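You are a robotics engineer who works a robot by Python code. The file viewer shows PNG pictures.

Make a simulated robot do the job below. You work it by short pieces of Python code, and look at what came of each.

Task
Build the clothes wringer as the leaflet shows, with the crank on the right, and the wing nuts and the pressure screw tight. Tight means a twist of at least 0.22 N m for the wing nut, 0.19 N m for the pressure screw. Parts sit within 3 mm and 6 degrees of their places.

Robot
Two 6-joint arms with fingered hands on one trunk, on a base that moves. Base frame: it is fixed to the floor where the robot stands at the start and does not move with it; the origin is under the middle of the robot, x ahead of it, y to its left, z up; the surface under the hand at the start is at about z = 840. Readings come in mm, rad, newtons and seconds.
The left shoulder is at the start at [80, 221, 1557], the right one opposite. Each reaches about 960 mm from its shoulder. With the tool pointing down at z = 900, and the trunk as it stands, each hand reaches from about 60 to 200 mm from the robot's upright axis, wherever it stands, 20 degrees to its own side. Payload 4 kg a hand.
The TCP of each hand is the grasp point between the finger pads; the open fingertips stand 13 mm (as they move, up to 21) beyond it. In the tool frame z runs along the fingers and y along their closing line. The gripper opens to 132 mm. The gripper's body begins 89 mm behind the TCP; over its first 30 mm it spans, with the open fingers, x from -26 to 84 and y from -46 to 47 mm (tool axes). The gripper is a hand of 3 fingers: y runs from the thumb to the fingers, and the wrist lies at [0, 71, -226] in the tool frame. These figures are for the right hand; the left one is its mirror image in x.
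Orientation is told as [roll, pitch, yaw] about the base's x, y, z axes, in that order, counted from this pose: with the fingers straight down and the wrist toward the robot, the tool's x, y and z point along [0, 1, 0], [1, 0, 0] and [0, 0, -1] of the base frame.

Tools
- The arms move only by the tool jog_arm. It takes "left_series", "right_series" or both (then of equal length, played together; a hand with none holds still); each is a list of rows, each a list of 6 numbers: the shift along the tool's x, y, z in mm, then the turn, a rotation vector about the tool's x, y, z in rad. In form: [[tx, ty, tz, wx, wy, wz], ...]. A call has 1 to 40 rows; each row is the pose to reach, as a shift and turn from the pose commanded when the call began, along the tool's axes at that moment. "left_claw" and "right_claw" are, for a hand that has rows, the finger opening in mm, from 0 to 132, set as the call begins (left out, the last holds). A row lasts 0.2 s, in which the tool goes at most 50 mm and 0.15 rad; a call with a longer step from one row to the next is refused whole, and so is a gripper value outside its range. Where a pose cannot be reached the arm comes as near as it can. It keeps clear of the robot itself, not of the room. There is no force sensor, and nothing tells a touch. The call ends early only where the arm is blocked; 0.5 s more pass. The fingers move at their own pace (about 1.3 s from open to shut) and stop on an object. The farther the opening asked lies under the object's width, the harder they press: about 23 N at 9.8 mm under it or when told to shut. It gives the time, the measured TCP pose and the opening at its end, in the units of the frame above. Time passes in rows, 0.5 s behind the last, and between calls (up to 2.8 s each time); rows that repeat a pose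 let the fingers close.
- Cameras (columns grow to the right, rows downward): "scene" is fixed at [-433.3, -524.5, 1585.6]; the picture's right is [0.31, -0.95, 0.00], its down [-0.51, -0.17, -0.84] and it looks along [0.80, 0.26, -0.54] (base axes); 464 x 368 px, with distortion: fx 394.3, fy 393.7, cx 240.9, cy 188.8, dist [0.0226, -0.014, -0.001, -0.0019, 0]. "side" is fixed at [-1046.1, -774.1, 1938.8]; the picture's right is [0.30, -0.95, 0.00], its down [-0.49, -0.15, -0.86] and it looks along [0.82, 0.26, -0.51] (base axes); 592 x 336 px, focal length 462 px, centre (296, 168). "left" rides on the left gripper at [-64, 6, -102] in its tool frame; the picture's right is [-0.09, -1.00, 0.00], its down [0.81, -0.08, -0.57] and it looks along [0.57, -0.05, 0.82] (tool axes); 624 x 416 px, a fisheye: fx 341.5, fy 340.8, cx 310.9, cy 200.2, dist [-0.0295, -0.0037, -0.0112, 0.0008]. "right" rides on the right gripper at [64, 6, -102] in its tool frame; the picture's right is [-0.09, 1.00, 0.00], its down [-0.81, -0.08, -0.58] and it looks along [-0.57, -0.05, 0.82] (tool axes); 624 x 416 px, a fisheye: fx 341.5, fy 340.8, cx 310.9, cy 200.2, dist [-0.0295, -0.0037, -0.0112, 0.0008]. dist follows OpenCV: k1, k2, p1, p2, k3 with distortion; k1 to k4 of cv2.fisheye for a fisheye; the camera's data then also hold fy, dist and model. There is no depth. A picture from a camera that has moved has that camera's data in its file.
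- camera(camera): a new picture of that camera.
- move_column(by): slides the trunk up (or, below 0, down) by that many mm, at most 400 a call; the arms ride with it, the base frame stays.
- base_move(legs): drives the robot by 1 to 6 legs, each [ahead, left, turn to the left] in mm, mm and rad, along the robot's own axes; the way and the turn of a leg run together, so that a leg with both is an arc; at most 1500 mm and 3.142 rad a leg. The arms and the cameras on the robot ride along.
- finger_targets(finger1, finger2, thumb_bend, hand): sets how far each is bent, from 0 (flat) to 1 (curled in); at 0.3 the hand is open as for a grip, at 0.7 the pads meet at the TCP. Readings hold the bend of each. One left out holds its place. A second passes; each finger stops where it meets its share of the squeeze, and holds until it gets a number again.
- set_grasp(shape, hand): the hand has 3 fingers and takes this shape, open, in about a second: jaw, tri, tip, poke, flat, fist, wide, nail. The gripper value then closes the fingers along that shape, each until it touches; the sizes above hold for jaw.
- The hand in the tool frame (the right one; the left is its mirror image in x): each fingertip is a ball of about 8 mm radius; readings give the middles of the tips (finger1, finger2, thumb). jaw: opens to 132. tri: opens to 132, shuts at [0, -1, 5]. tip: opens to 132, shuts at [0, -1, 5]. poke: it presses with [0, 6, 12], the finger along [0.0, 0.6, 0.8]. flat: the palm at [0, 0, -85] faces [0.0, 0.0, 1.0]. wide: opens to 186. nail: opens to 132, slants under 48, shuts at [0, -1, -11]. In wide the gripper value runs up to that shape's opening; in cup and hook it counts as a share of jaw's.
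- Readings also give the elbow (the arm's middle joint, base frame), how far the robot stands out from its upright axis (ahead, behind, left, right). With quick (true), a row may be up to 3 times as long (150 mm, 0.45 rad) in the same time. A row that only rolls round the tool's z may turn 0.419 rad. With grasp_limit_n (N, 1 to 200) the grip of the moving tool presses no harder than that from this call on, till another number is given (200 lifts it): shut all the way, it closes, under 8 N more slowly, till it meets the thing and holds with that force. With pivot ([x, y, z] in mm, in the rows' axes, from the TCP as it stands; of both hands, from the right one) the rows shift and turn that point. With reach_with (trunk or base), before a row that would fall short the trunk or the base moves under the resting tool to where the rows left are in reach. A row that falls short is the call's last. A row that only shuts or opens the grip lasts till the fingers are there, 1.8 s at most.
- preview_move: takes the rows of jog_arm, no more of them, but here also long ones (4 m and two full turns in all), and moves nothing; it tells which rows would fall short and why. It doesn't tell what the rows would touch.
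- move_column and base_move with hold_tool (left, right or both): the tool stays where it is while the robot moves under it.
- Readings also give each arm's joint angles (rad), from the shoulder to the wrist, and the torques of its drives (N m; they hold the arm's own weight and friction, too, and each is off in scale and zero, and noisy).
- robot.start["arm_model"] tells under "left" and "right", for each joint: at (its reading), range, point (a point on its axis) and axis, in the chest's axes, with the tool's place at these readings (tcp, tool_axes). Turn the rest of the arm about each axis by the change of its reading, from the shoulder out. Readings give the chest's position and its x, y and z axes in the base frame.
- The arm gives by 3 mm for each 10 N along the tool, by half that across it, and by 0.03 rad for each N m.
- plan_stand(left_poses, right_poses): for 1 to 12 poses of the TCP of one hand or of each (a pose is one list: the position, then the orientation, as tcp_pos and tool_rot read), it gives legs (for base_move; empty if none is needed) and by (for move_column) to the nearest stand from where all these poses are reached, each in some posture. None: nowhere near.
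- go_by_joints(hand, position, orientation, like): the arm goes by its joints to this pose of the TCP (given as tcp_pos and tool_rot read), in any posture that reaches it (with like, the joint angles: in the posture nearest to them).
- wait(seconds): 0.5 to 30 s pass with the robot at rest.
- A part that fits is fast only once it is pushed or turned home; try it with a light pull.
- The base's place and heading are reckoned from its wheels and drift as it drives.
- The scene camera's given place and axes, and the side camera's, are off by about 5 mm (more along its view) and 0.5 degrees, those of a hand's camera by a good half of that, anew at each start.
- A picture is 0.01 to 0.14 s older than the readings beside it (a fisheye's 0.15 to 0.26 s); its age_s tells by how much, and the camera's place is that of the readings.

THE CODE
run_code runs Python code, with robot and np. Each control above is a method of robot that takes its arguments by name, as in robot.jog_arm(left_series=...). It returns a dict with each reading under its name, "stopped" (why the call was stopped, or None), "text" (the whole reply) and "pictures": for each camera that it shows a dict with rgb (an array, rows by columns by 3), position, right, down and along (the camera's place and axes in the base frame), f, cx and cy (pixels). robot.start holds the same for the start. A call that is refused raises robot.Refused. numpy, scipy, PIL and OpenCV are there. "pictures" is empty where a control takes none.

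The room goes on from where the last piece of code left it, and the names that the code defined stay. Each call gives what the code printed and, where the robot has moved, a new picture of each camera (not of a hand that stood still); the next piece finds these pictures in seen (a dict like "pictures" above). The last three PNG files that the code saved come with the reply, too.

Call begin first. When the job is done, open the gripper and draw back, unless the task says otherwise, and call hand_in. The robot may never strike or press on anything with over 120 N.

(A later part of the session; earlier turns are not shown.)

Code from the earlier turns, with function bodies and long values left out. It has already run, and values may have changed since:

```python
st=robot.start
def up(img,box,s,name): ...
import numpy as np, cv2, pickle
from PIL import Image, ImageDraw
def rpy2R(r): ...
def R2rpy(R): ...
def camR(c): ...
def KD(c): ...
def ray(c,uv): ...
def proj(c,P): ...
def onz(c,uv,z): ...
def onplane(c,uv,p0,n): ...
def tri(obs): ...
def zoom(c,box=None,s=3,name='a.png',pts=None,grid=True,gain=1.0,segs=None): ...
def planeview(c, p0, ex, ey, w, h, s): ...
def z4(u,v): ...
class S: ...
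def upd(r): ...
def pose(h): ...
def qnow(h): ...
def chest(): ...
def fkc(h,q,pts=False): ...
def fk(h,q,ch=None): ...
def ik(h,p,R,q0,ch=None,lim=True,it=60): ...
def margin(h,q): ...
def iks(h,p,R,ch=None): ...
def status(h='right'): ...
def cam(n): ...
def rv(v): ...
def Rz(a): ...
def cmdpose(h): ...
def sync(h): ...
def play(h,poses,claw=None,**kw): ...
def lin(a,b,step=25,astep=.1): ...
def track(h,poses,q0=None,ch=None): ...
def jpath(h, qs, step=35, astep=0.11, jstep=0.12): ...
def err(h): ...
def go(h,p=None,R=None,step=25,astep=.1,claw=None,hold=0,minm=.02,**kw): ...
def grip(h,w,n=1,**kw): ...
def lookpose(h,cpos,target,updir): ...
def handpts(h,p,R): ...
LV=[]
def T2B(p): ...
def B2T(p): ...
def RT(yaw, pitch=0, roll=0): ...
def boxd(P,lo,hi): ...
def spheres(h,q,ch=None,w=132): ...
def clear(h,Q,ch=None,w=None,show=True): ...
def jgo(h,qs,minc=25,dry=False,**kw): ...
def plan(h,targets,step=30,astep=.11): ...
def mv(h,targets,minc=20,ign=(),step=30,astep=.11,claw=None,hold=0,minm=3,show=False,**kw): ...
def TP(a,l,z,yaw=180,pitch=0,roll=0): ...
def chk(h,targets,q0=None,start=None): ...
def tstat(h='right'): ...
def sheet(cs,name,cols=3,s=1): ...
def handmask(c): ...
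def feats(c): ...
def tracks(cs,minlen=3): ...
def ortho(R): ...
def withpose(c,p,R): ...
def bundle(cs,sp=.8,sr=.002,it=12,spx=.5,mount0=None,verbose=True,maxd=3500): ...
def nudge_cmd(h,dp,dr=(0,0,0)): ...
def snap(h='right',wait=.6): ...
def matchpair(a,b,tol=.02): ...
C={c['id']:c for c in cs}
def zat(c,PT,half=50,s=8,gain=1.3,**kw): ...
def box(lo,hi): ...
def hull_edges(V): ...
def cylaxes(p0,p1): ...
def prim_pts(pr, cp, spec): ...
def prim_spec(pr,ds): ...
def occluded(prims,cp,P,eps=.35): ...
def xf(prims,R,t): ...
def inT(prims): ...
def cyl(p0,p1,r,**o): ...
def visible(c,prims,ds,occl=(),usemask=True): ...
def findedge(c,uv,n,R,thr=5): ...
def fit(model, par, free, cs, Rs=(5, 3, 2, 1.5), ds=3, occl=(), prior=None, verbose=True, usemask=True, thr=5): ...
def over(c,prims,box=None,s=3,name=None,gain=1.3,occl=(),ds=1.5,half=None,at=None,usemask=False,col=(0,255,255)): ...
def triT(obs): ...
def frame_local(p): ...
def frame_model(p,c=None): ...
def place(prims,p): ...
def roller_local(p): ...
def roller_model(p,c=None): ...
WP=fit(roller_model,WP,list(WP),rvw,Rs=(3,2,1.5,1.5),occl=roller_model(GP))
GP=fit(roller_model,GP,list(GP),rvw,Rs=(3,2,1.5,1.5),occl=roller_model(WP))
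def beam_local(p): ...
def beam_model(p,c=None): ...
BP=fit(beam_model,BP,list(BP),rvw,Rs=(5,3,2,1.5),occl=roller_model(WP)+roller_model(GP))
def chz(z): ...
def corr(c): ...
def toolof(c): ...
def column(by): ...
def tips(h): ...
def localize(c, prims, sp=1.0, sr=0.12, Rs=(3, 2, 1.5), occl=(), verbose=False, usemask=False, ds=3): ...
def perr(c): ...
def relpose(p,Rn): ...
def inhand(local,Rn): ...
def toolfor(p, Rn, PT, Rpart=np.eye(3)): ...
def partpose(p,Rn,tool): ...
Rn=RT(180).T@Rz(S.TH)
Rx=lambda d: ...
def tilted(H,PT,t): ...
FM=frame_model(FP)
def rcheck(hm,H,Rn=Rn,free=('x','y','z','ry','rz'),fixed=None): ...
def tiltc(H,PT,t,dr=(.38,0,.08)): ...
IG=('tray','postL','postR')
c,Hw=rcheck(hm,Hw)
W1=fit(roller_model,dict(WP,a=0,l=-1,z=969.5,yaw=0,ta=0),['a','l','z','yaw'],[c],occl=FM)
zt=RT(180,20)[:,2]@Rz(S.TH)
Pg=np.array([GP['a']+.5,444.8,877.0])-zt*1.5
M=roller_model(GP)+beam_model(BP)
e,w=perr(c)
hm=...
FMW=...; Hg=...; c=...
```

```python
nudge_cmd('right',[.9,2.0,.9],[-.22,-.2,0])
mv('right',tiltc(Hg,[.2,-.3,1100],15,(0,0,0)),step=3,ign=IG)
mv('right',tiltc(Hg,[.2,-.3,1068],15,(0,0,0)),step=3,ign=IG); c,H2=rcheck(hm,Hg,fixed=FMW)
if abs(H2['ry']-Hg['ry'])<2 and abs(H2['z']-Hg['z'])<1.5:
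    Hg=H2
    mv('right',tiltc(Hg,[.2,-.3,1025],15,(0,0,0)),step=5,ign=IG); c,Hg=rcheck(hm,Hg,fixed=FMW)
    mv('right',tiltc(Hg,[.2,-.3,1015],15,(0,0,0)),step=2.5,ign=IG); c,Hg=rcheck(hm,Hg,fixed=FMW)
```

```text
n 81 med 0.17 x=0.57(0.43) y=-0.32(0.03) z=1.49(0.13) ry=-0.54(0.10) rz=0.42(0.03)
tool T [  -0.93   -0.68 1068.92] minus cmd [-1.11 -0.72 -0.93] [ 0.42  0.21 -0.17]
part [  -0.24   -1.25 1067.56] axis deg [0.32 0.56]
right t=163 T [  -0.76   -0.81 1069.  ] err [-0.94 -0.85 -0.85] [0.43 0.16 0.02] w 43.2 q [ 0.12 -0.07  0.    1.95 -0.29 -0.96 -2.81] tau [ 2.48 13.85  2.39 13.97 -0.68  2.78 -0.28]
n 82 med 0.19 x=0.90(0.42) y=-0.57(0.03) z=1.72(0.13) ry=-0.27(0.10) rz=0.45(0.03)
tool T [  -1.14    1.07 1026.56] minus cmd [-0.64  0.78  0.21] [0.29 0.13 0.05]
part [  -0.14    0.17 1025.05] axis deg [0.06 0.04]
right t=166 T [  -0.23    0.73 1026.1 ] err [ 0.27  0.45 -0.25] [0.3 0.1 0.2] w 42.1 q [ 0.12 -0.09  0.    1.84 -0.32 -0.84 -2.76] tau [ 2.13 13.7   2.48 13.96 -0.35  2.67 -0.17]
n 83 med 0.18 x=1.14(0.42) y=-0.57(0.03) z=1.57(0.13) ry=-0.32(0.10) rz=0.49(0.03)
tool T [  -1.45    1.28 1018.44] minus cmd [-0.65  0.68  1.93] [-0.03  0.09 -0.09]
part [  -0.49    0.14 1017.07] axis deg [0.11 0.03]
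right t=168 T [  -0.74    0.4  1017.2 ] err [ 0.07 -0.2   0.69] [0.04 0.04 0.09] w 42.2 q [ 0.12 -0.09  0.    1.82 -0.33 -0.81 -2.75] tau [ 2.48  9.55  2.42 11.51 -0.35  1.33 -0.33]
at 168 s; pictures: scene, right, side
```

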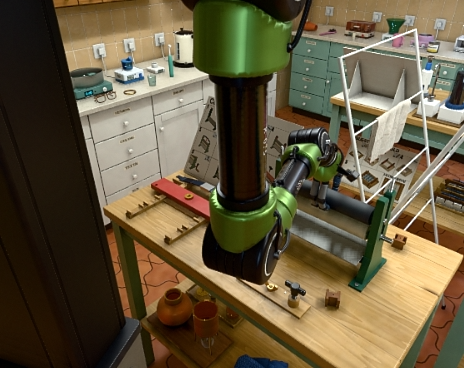

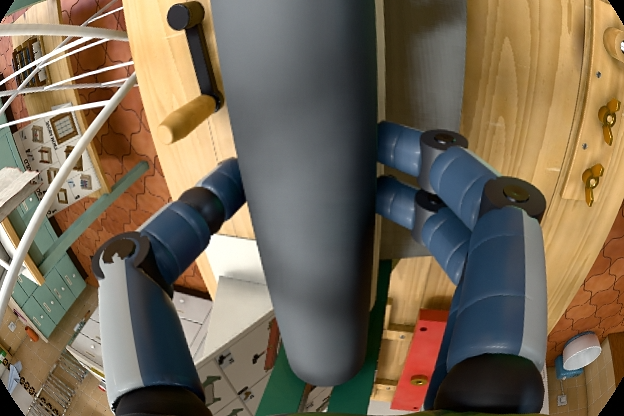

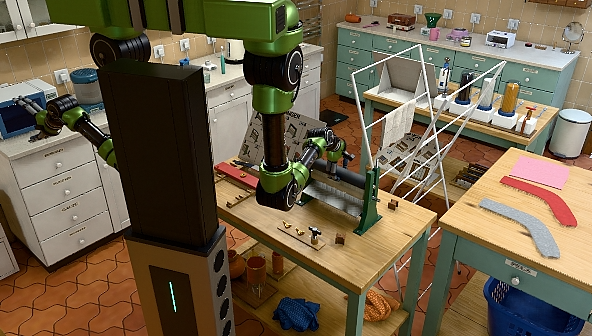

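```python
grip('right',66,2)
mv('right',[TP(-12,0,1070,180,15),TP(-50,0,1160,175,10)],step=15,ign=IG)
c=localize(corr(snap()),FM,verbose=True,occl=roller_model(dict(GP,a=0,l=0,z=1017.3))); perr(c)
G1=fit(roller_model,dict(GP,a=0,l=0,z=1017.3,yaw=0,ta=0),['a','l','z','yaw'],[c],occl=FM,prior=dict(z=.2))
S.obs['tray']=([-70,-135,839],[26,135,925]); S.obs['rollers']=([-24,-186,945],[24,158,1042])
sheet([zat(C[i],[-165,-131,860],40,8,gain=1.5) for i in (10,11,12,5)]+[zat(C[i],[147,-162,860],40,8,gain=1.5) for i in (5,8)],'a.png',3)
zoom(LV[2],(330,60,390,110),14,'b.png',gain=1.8)
```

```text
width 66.1 bend [0.5, 0.5, 0.5]
n 272 med 0.29 x=-0.26(0.14) y=0.67(0.19) z=0.16(0.17) rx=0.04(0.03) ry=0.00(0.03) rz=0.03(0.03)
tool T [ -50.91   -0.77 1159.48] minus cmd [-0.91 -0.77 -0.52] [ 0.41 -0.06  0.31]
n 90 med 0.22 a=-0.77(0.10) l=-1.64(0.24) z=1017.15(0.19) yaw=0.01(0.06)
at 173 s; pictures: scene, right, side, a.png, b.png
```

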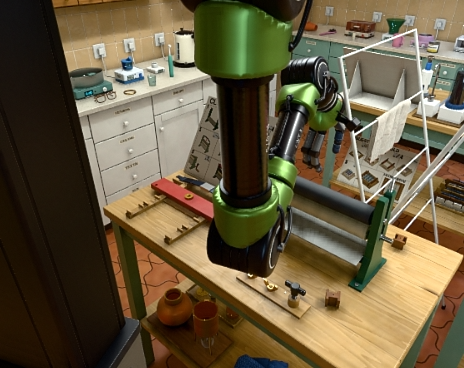

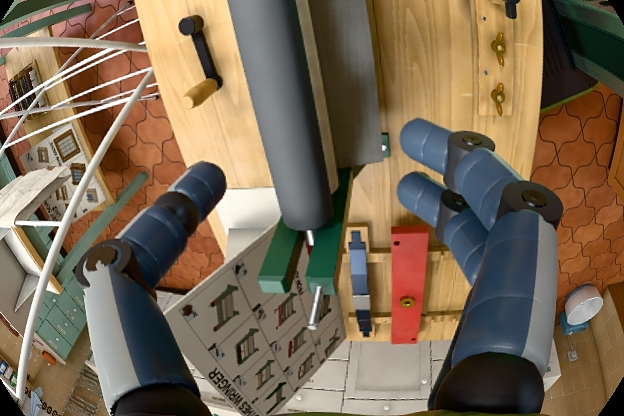

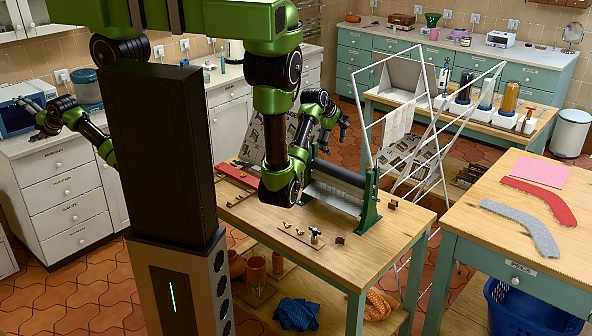

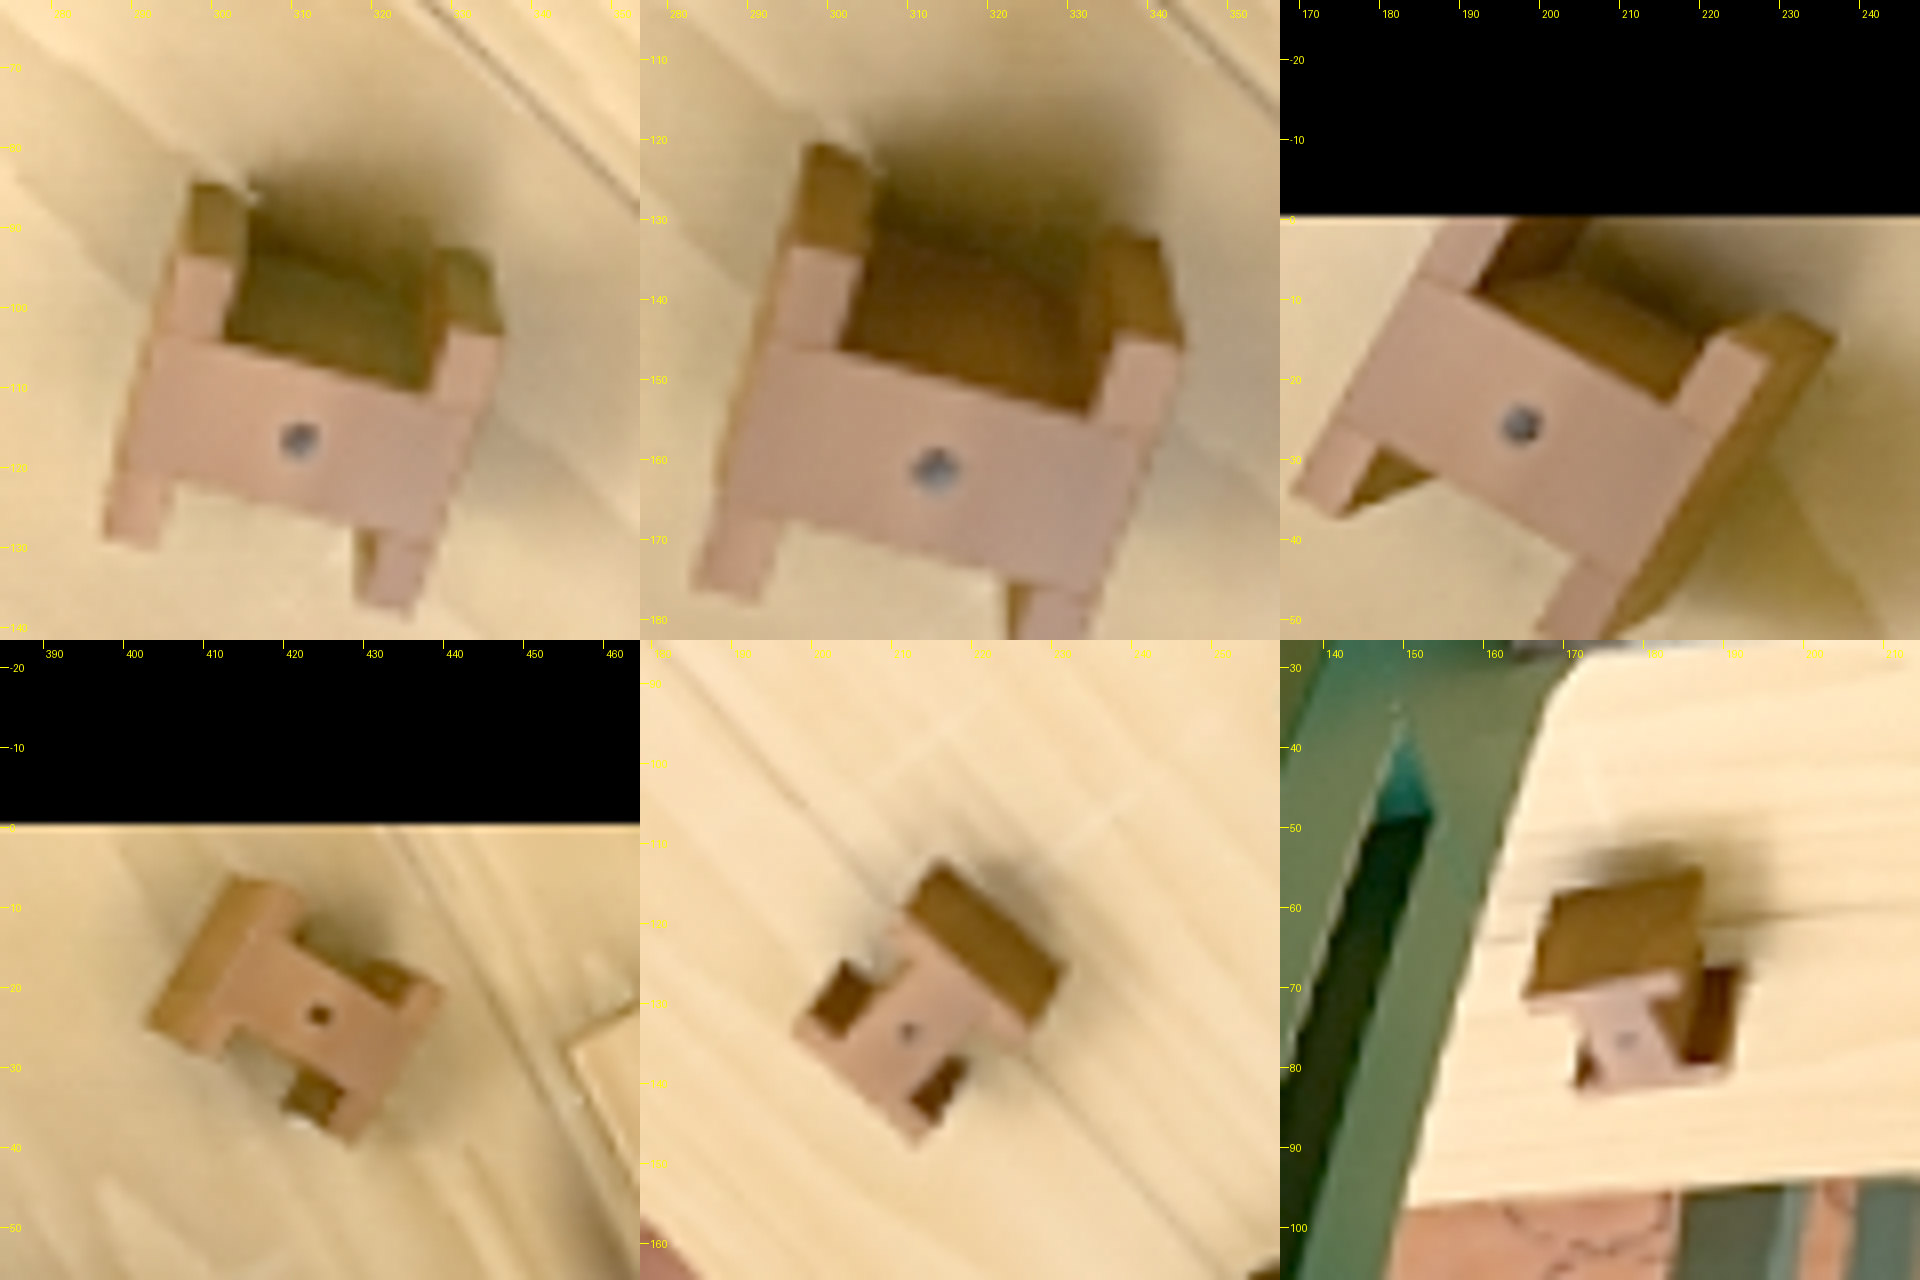

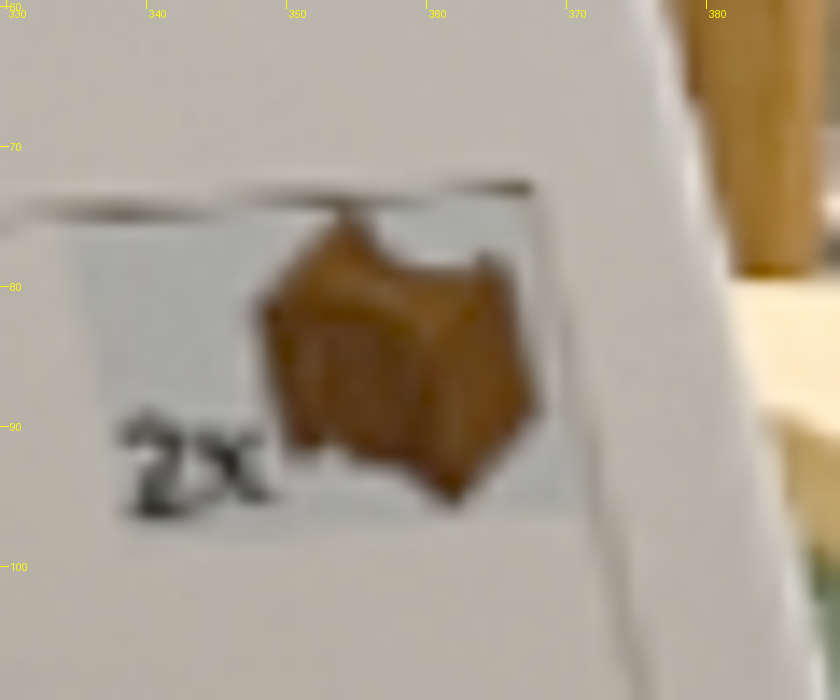

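```python
k1=triT([(10,(311,116.5)),(11,(313.5,161)),(12,(197.7,25.7)),(5,(424.5,23.5))]); k2=triT([(5,(210.7,133.5)),(8,(177.7,76.7)),(6,(224,121))]) 
e1=triT([(10,(286.5,129)),(11,(283,176.5)),(12,(169,34))]); e2=triT([(10,(336.5,103.5)),(11,(344.5,146)),(12,(229,17.5))]); e3=triT([(10,(325,139)),(5,(429,40))])
f=B2T(onz(C[5],[(196,133),(212,148),(226,135.5),(209.5,119)],k1[2])); print(f)
def block_local(p):
    h=p['h']; w,g,o,fw=p['w'],p['g'],p['o'],p['fw']
    pr=[('poly',box([-w,-g,-h],[w,g,0]),{'edges':[(1,3),(5,7)]})]
    for s in (1,-1):
        V=np.vstack([box([-fw,s*g,-h],[fw,s*o,0]),[[-w,s*g,0],[w,s*g,0]]])
        pr.append(('poly',V,{'edges':[(0,1),(2,3),(4,5),(6,7),(1,3),(5,7),(3,7),(2,6),(1,8),(5,9)]}))
    pr.append(cyl([0,0,-1],[0,0,0],1.8,rims=(1,),sil=False,hollow=True))
    return pr
def block_model(p,c=None): return inT(place(block_local(p),p))
d=e3-e1; y1=np.degrees(np.arctan2(d[1],d[0]))-90; d=f[0]-f[3]; y2=np.degrees(np.arctan2(d[1],d[0]))-90; print(y1,y2)
K1=dict(a=k1[0],l=k1[1],z=k1[2],yaw=y1,h=k1[2]-839.5,w=8,g=10.7,o=16.5,fw=17)
K1=fit(block_model,K1,list(K1),[C[i] for i in (10,11,12,5)],Rs=(3,2,1.5,1.5),ds=1.5)
K2=dict(K1,a=k2[0],l=k2[1],yaw=y2); K2=fit(block_model,K2,['a','l','yaw'],[C[i] for i in (4,5,6,8)],Rs=(4,3,2,1.5),ds=1.5)
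sheet([over(C[i],block_model(K1),s=8,at=T2B(k1-[0,0,12]),half=40,gain=1.5) for i in (10,11,5)]+[over(C[i],block_model(K2),s=8,at=T2B(k2-[0,0,12]),half=40,gain=1.5) for i in (5,6,8)],'a.png',3)
sheet([zat(C[i],[135,-25,870],55,5.8,gain=1.6) for i in (3,4,7,8,9,10)],'b.png',3)
```

```text
[-157.24 -126.21  869.39] [[0.2, 0.0], [-0.1, 0.2], [0.1, -0.2], [-0.1, -0.1]]
[ 160.73 -159.65  868.54] [[1.2, 0.7], [0.2, -0.1], [-1.5, -0.2]]
[-135.53 -132.9   869.64] [[-0.1, 0.1], [0.4, -0.4], [-0.3, 0.2]]
[-178.88 -119.61  868.69] [[0.1, 0.3], [-0.1, -0.2], [0.1, -0.1]]
[-151.19 -104.36  869.93] [[0.0, 0.0], [-0.0, -0.0]]
[[ 177.77 -175.75  869.39]
 [ 175.14 -143.88  869.39]
 [ 145.5  -145.77  869.39]
 [ 147.47 -178.83  869.39]]
28.760581635947858 -84.20026955933581
n 937 med 0.22 a=-157.20(0.03) l=-126.17(0.03) z=869.50(0.12) yaw=28.25(0.09) h=27.56(0.52) w=7.83(0.04) g=10.62(0.04) o=16.52(0.03) fw=15.86(0.05)
n 976 med 0.2 a=159.31(0.05) l=-160.15(0.04) yaw=-83.04(0.16)
at 173 s; pictures: a.png, b.png
```

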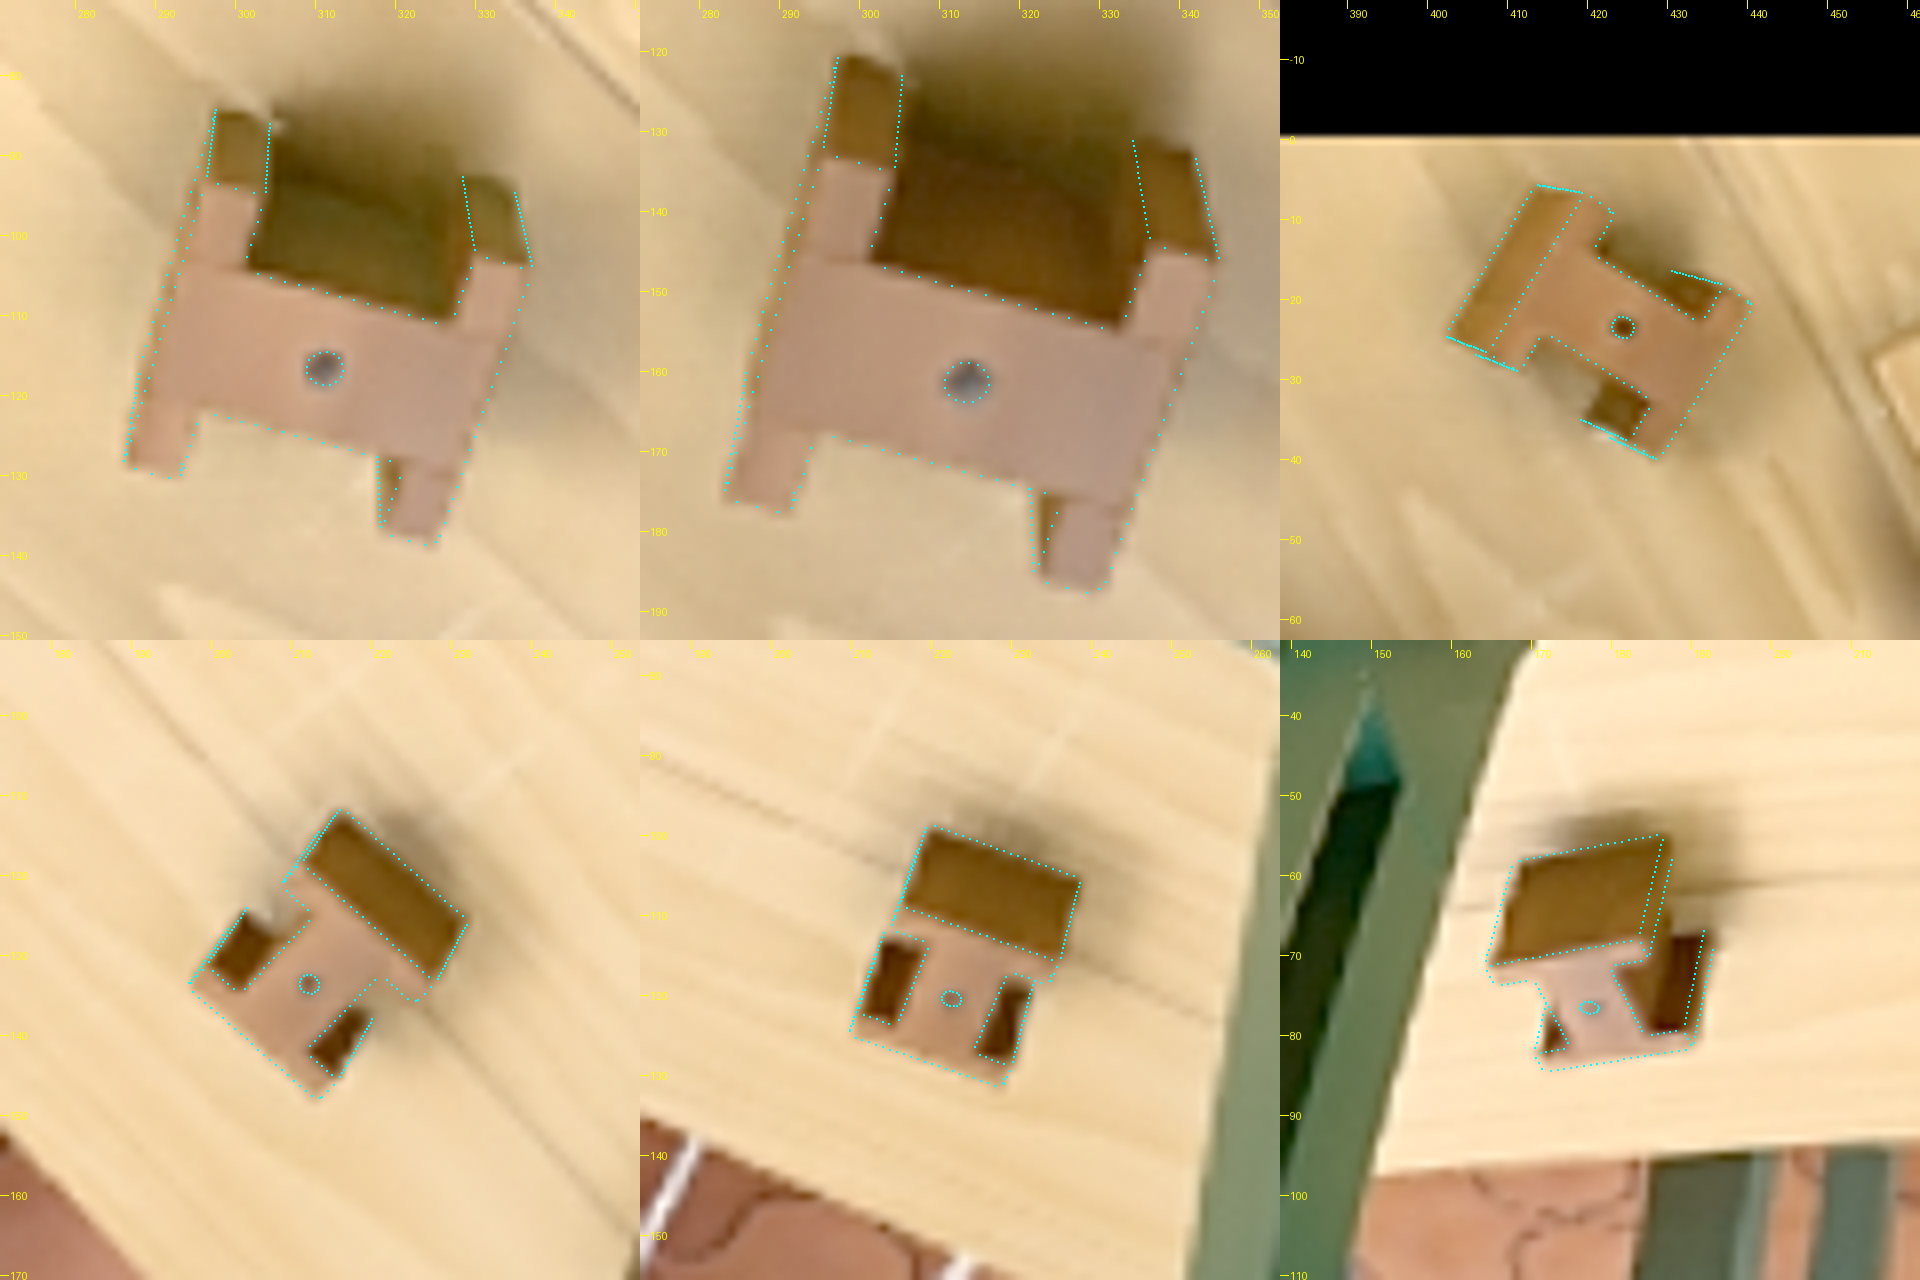

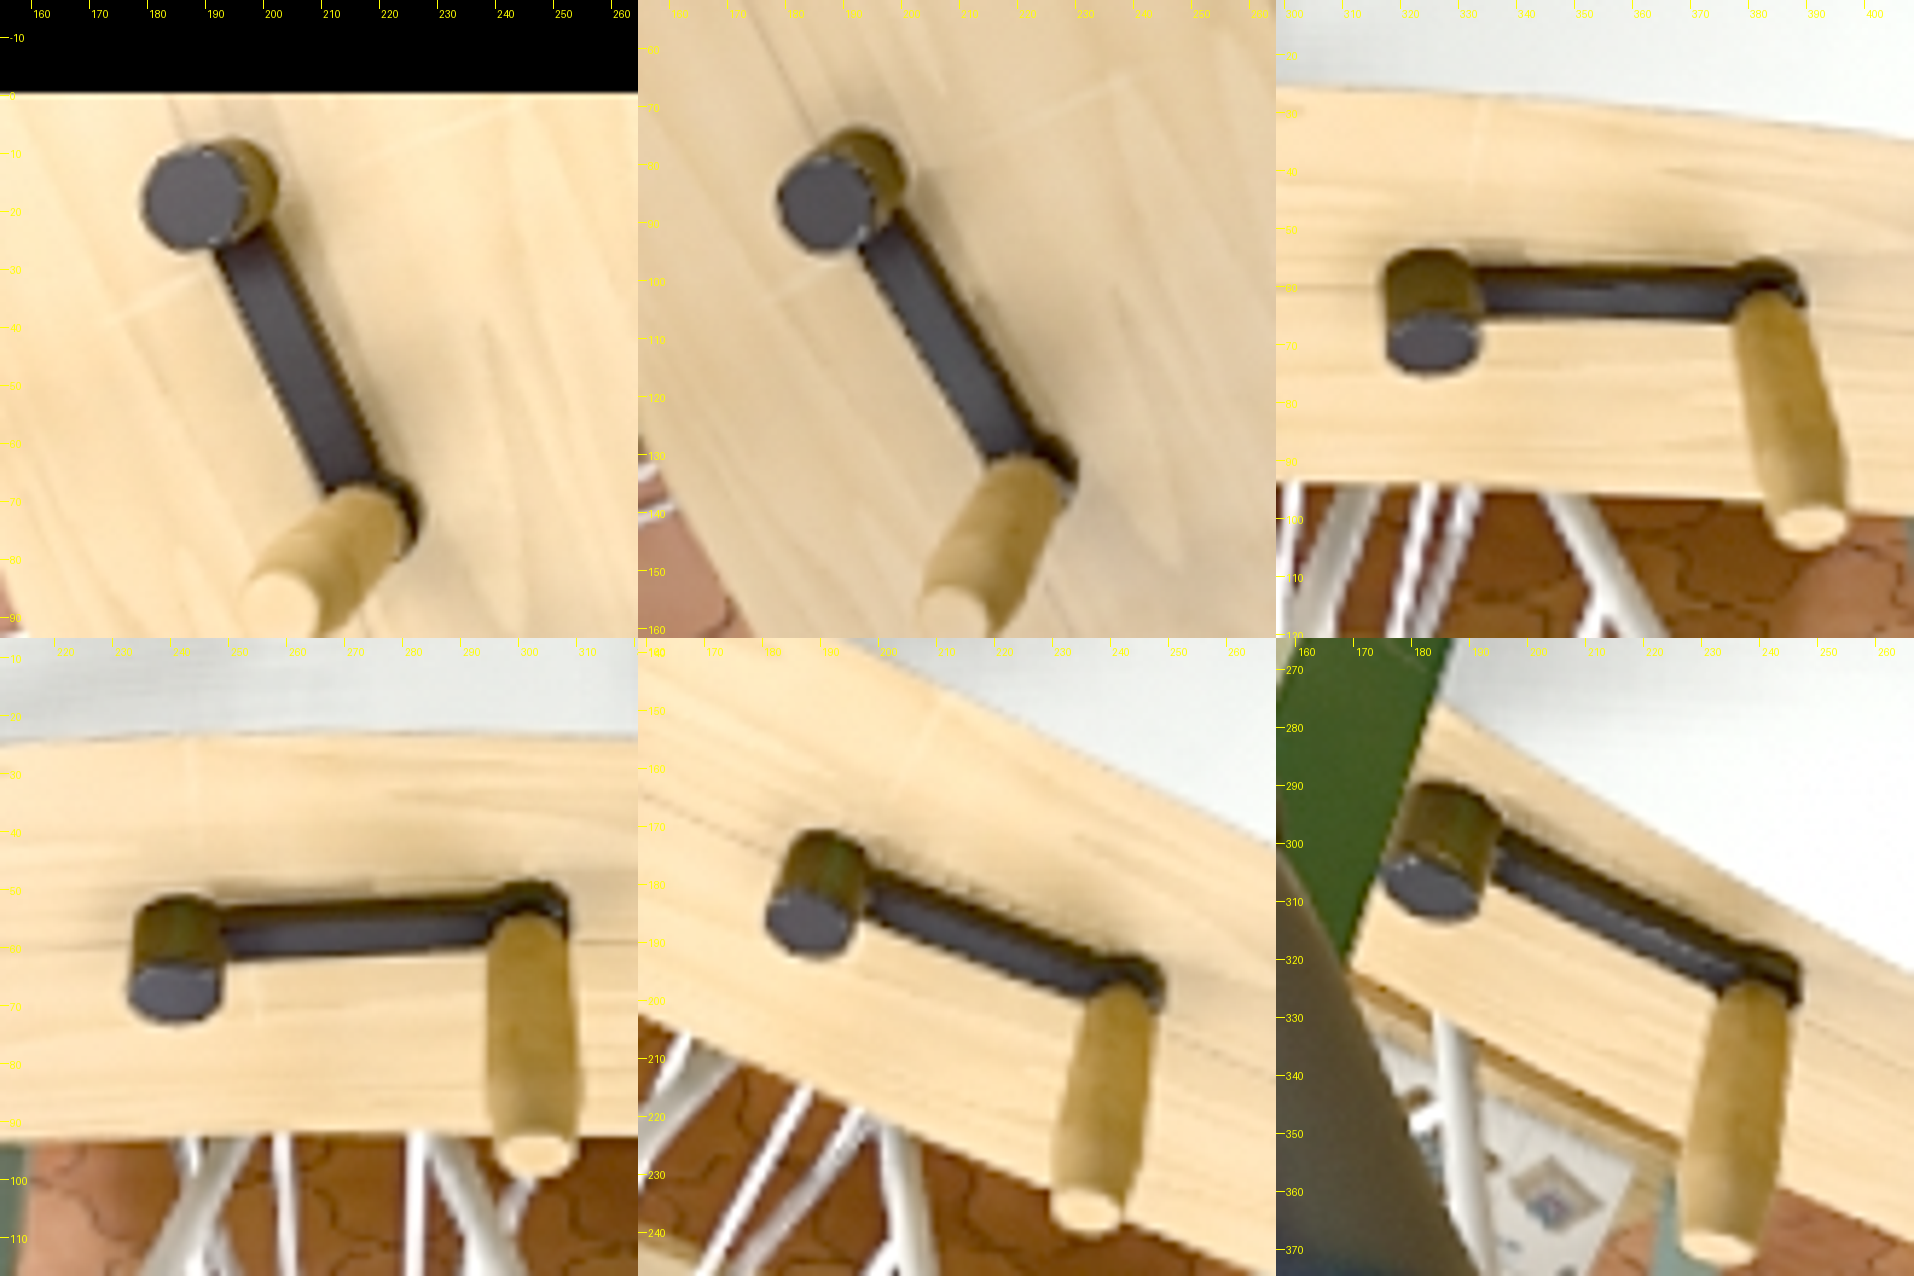

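```python
def armover(c,h,box,s,q=None):
    im=zoom(c,box,s,None,gain=1.6); d=ImageDraw.Draw(im)
    P,r=spheres(h,qnow(h) if q is None else q,None,S.r[h+'_width'])
    for p,rr in zip(P,r):
        u,v=proj(c,p)[0]; R_=rr/np.linalg.norm(p-c['position'])*c['f']*s; x,y=(u+.5-box[0])*s,(v+.5-box[1])*s
        d.ellipse([x-R_,y-R_,x+R_,y+R_],outline=(0,255,255))
    return im
s=cam('scene'); armover(s,'right',(170,0,420,290),4).save('a.png')
armover(st['pictures']['scene'],'left',(0,0,200,200),4,q=np.array(st['left_joint angles'])) 
sv=S.r.copy(); S.r.update({k:v for k,v in st.items() if k!='pictures'}); armover(st['pictures']['scene'],'left',(0,10,240,200),5).save('b.png'); S.r=sv
h1=triT([(3,(188,17.5)),(4,(187,86.5)),(7,(325.3,69.5)),(8,(241,67.5)),(9,(187.7,186.5))]); h2=triT([(7,(390.7,101.5)),(8,(302.3,96)),(9,(236,236.5)),(10,(236.5,370))])
sheet([C[3],C[5],C[6],C[7],C[8],c],'c.png',3)
```

```text
[155.89 -63.65 860.72] [[-0.1, 0.2], [-0.1, 0.2], [0.2, -0.0], [-0.8, -0.2], [0.3, 0.1]]
[141.9   24.88 926.11] [[1.3, -0.5], [-0.1, -0.6], [0.7, -0.3], [-2.4, 0.8]]
at 173 s; pictures: a.png, b.png, c.png
```

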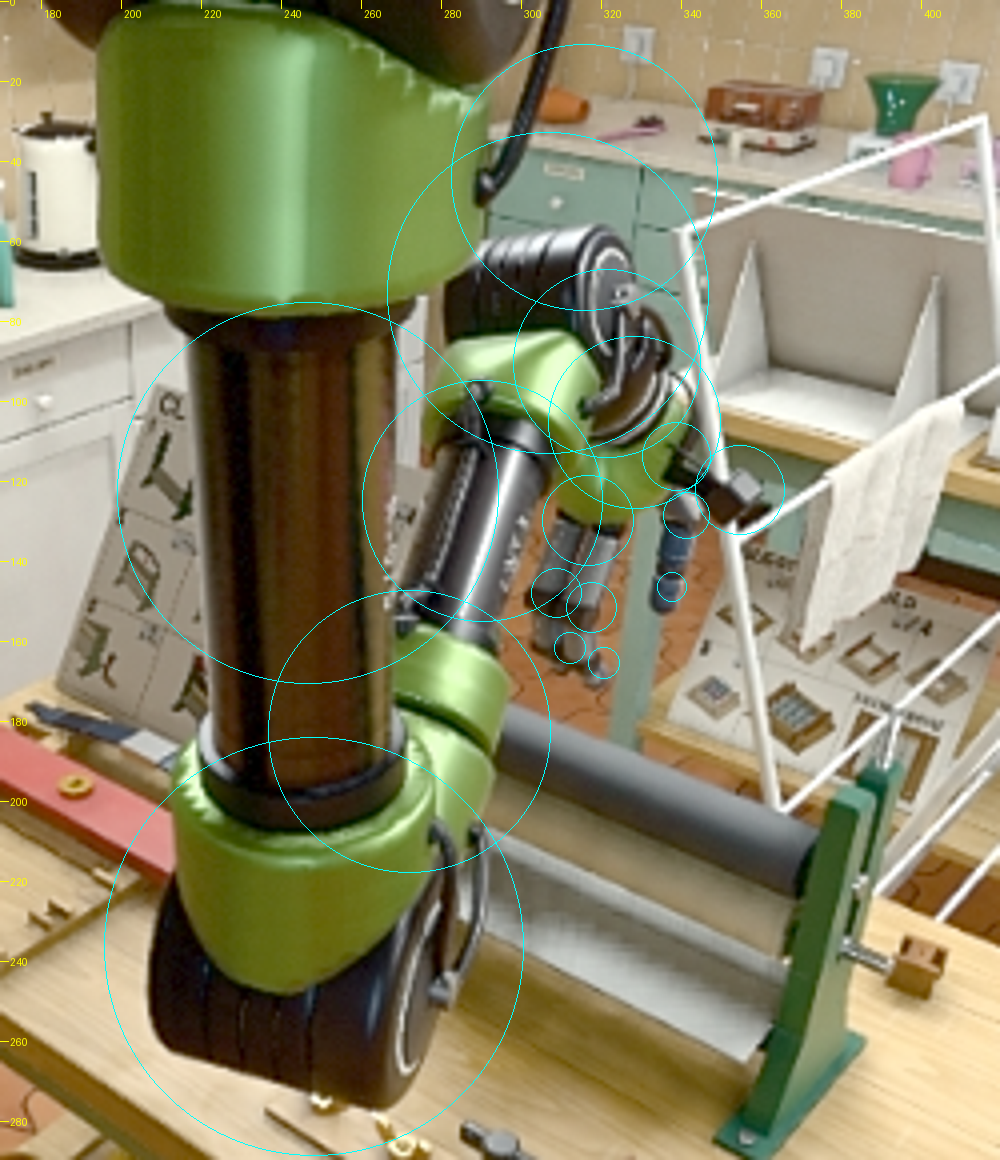

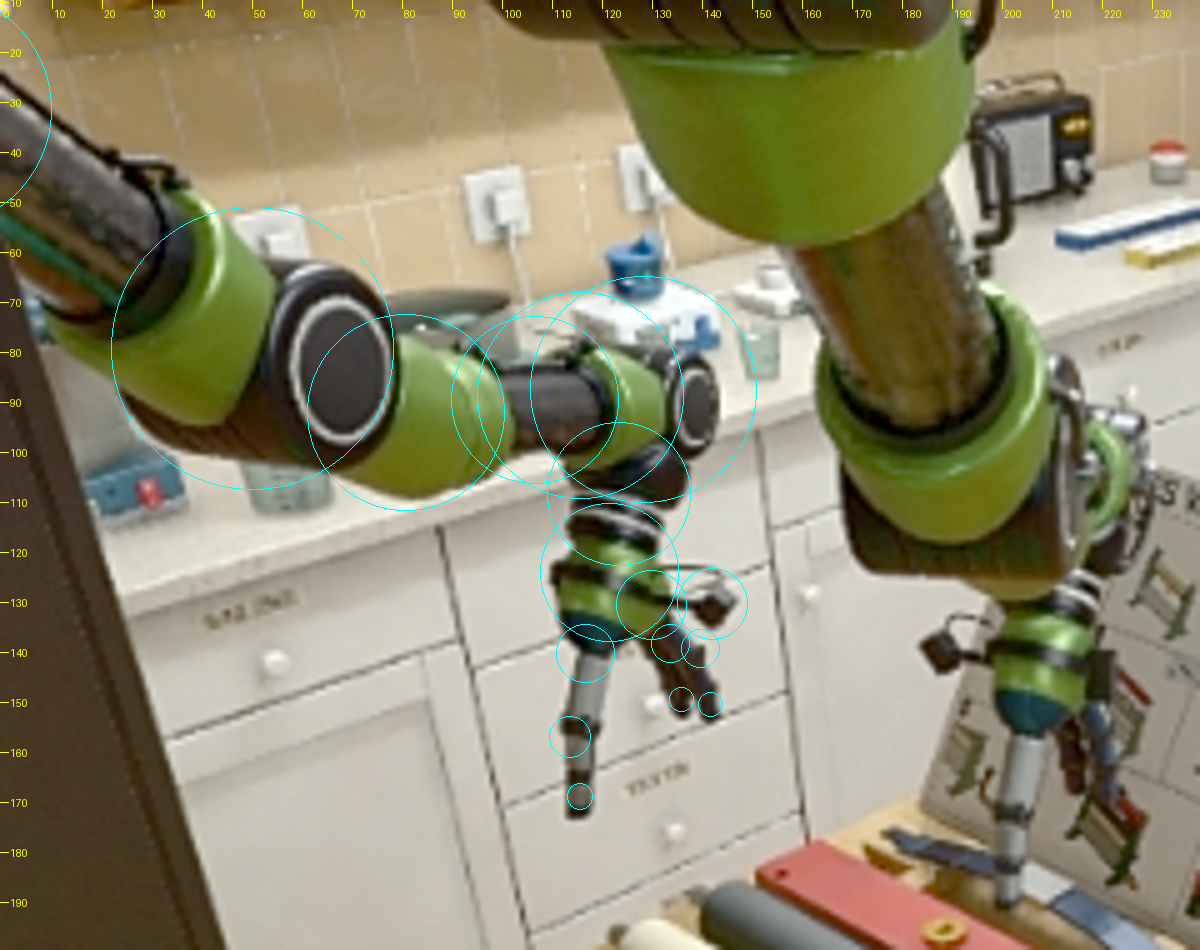

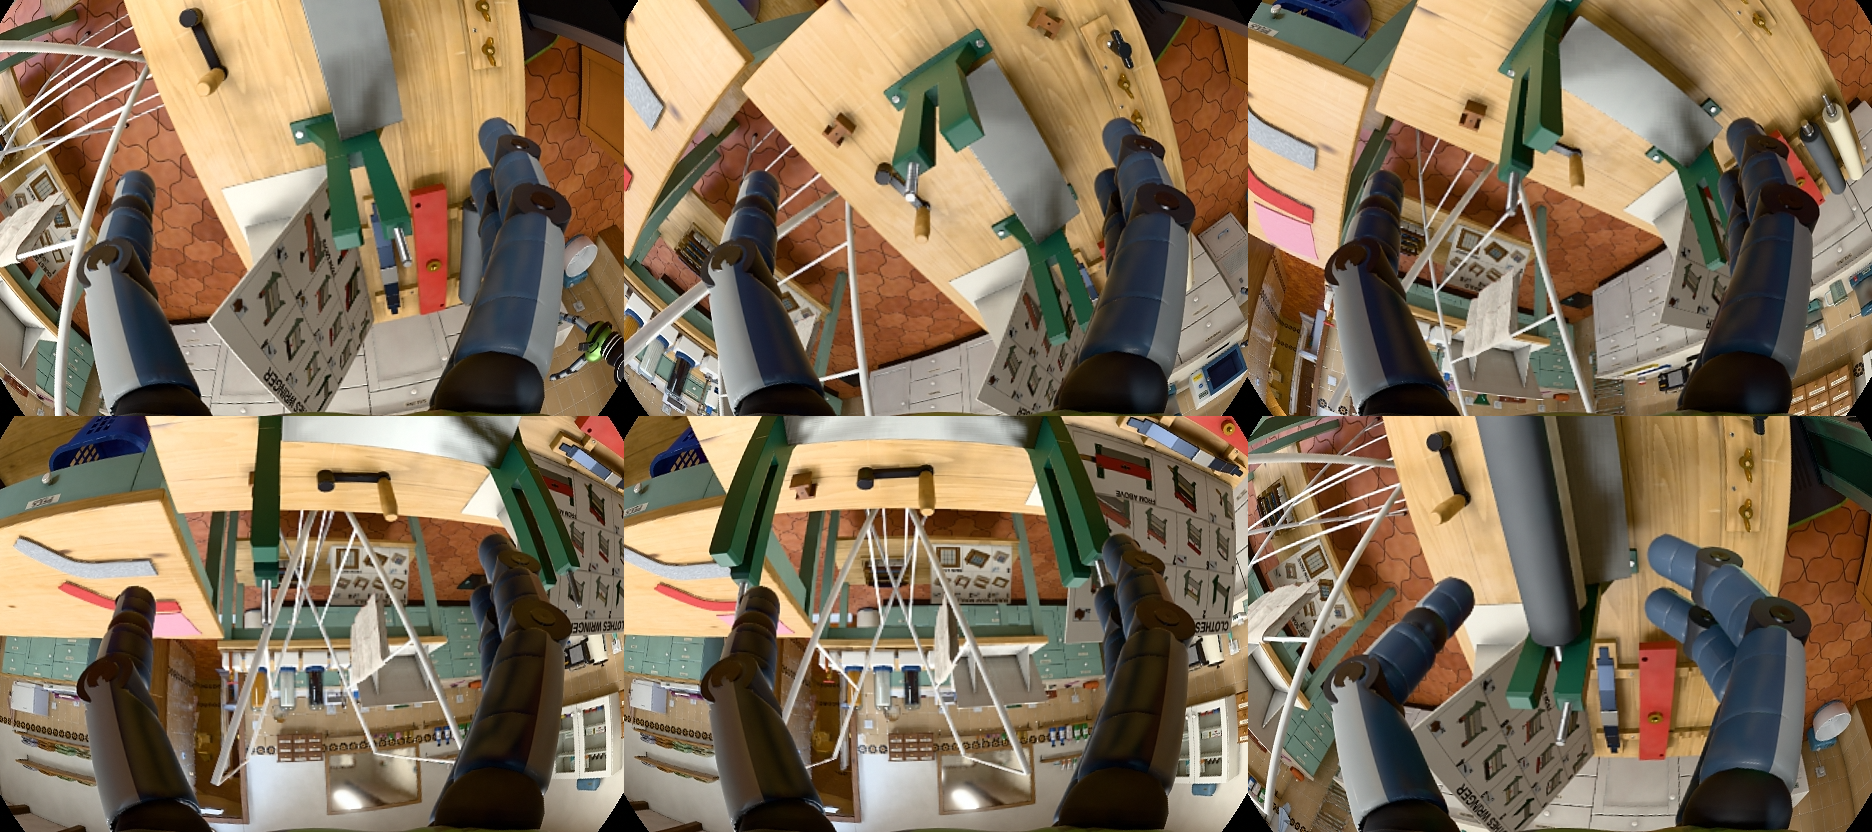

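```python
triT([(s,(340.5,57)),(8,(402,358))]); triT([(s,(353,133)),(7,(421,262))]); triT([(7,(217,368)),(st['pictures']['side'],(506,62))])
for i,pts in ((8,[(287,95),(402,358),(247,95),(165,300)]),(7,[(350,97),(455,340),(305,97),(217,368)])): print(B2T(onplane(C[i],pts,T2B([265,0,0]),Rz(S.TH)@[1,0,0])))
print('table corner',B2T(onz(C[5],[(118,89),(128,60)],840)))
lib13=r'''
def spheres(h,q,ch=None,w=132):
    c,C_=ch or chest(); p,R,P,AX=fkc(h,q,True); p=c+C_@p; R=C_@R; P=c+P@C_.T; AX=AX@C_.T
    sx=1 if h=='right' else -1; o=w/2+8
    L=[(P[3],78),(P[4],55),(P[4]*.67+P[5]*.33,42),(P[4]*.33+P[5]*.67,45),(P[5],60),((P[1]+P[3])/2,50)]
    for t,r in [([0,35,-180],45),([0,0,-125],48),([70*sx,6,-110],24),([12,o,5],9),([-12,o,5],9),([0,-o,4],9),([12,o*.45+48,-38],14),([-12,o*.45+48,-38],14),([0,-o*.45-48,-38],14),([0,40,-85],25),([0,-40,-85],20)]:
        L.append((p+R@np.array(t,float),r))
    return np.array([l[0] for l in L]),np.array([l[1] for l in L],float)
def probe(h,pose_,q0,cz,w=50):
    q,e1,e2=ik(h,*pose_,q0,chz(cz)); c=clear(h,[q],chz(cz),w,show=False)
    print(B2T(pose_[0]),cz,q,'' if e1<1 and e2<.01 else 'NO',{k:int(v) for k,v in c.items() if v<45}); return q
'''
open('lib13.py','w').write(lib13); exec(lib13)
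S.obs['rack']=([250,-330,839],[900,200,1450]); S.obs['crank']=([128,-80,839],[170,40,928])
print(RT(187,0,25)[:,2]@Rz(S.TH),RT(90,0,25)[:,2]@Rz(S.TH),RT(90,0,-25)[:,2]@Rz(S.TH))
for cz in (1450,1350):
    for ro in (-20,-30):
        probe('right',TP(159.3,-160,864,187,0,ro),[.3,.5,0,.8,.6,-1,2],cz)
    probe('right',TP(142,25,908,175,0,0),[0,.5,0,.8,-.3,-1,-2.5],cz)
    probe('right',TP(156,-63,858,189,0,0),[0,.5,0,.8,.3,-1,2.5],cz)
for ro in (-15,-25):
    for l in (145,-145):
        for z in (1135,1055): probe('right',TP(0,l,z,90,0,ro),[0,0,0,2,-.6,-1.6,-1.6],1585)
```

```text
[ 299.74  178.68 1284.78] [[-0.2, -0.1], [-0.4, -0.1]]
[  93.11    6.51 1159.78] [[-0.0, -0.0], [-0.1, 0.0]]
[ 701.27 -306.53 1344.54] [[0.5, 0.5], [0.2, 0.4]]
[[ 265.      9.48  830.64]
 [ 265.    166.84 1279.87]
 [ 265.    -62.    829.87]
 [ 265.   -177.1  1182.9 ]]
[[ 265.     -1.57  827.94]
 [ 265.    133.52 1265.81]
 [ 265.    -84.4   831.23]
 [ 265.   -227.86 1279.48]]
table corner [[ 244.8  -310.54  840.  ]
 [ 197.93 -329.91  840.  ]]
[ 0.05 -0.42 -0.91] [-0.42  0.   -0.91] [ 0.42 -0.   -0.91]
[ 159.3 -160.   864. ] 1450 [ 0.66  0.62  0.    0.79  0.65 -0.91  2.62]  {'table': 7, 'postR': 13, 'rollers': 16, 'rack': 12, 'lim': 37}
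[ 159.3 -160.   864. ] 1450 [ 0.71  0.73  0.    0.53  0.88 -0.92  2.48]  {'table': 5, 'postR': 39, 'rollers': 38, 'rack': 12}
[142.  25. 908.] 1450 [ 0.16  0.48  0.    1.19 -0.25 -1.02 -2.75]  {'tray': 42, 'crank': -4, 'rollers': 38, 'rack': 31, 'lim': 24}
[156. -63. 858.] 1450 [ 0.36  0.49  0.    1.03  0.09 -0.83  3.  ]  {'table': 4, 'postR': 12, 'crank': -6, 'rollers': 0, 'rack': 17, 'lim': 0}
[ 159.3 -160.   864. ] 1350 [ 0.66  0.58  0.    1.15  0.54 -1.18  2.83]  {'table': 7, 'postR': 13, 'rollers': -7, 'rack': 12, 'lim': 16}
[ 159.3 -160.   864. ] 1350 [ 0.71  0.63  0.    1.03  0.72 -1.19  2.79]  {'table': 5, 'postR': 37, 'rollers': 10, 'rack': 12, 'lim': 20}
[142.  25. 908.] 1350 [ 0.16  0.52  0.    1.42 -0.22 -1.28 -2.82]  {'tray': 42, 'crank': -4, 'rollers': 15, 'rack': 31, 'lim': 18}
[156. -63. 858.] 1350 [ 0.36  0.49  0.    1.32  0.08 -1.12  3.  ] NO {'table': 4, 'postR': 12, 'crank': -6, 'rollers': -21, 'rack': 17, 'lim': 0}
[  -0.  145. 1135.] 1585 [-0.26  0.41  0.    1.55 -0.82 -2.01 -1.19] NO {'postL': 6, 'lim': 0}
[  -0.  145. 1055.] 1585 [-0.26  0.37  0.    1.37 -0.74 -1.95 -1.02]  {'postL': 0, 'rollers': 0, 'lim': 6}
[  -0. -145. 1135.] 1585 [ 0.34  0.14  0.    1.94 -0.74 -1.8  -1.69]  {'postR': 14, 'lim': 20}
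[  -0. -145. 1055.] 1585 [ 0.34  0.08  0.    1.77 -0.72 -1.63 -1.53]  {'postR': 0, 'rollers': -3, 'lim': 37}
[  -0.  145. 1135.] 1585 [-0.3   0.33  0.    1.64 -0.88 -2.01 -1.08] NO {'postL': 13, 'lim': 0}
[  -0.  145. 1055.] 1585 [-0.3   0.29  0.    1.46 -0.82 -1.87 -0.9 ]  {'postL': -1, 'rollers': 0, 'lim': 13}
[  -0. -145. 1135.] 1585 [ 0.33  0.03  0.    2.03 -0.73 -1.66 -1.56]  {'postR': 14, 'lim': 35}
[  -0. -145. 1055.] 1585 [ 0.33 -0.02  0.    1.85 -0.73 -1.48 -1.4 ]  {'postR': -1, 'rollers': -5}
at 173 s; pictures: none, as the robot has not moved
```

```python
def line2(ca,pa,cb,pb):
    n=np.cross(*ray(cb,pb)); return B2T(onplane(ca,pa,cb['position'],n))
print(line2(C[7],[(305,97),(217,368)],C[8],[(247,95),(165,300)])); print(line2(C[7],[(350,97),(455,340)],C[8],[(287,95),(402,358)]))
sheet([zat(C[i],[-222,-45,870],55,5.8,gain=1.6) for i in (5,10,11,12)]+[zat(C[12],[-220,40,850],55,5.8,gain=1.4),zat(C[13],[-220,60,850],55,5.8,gain=1.4)],'a.png',3)
```

```text
[[ 365.38  -73.38  754.03]
 [ 350.86 -243.58 1292.03]]
[[ 306.97   10.13  795.38]
 [ 404.61  210.96 1282.33]]
at 173 s; pictures: a.png
```

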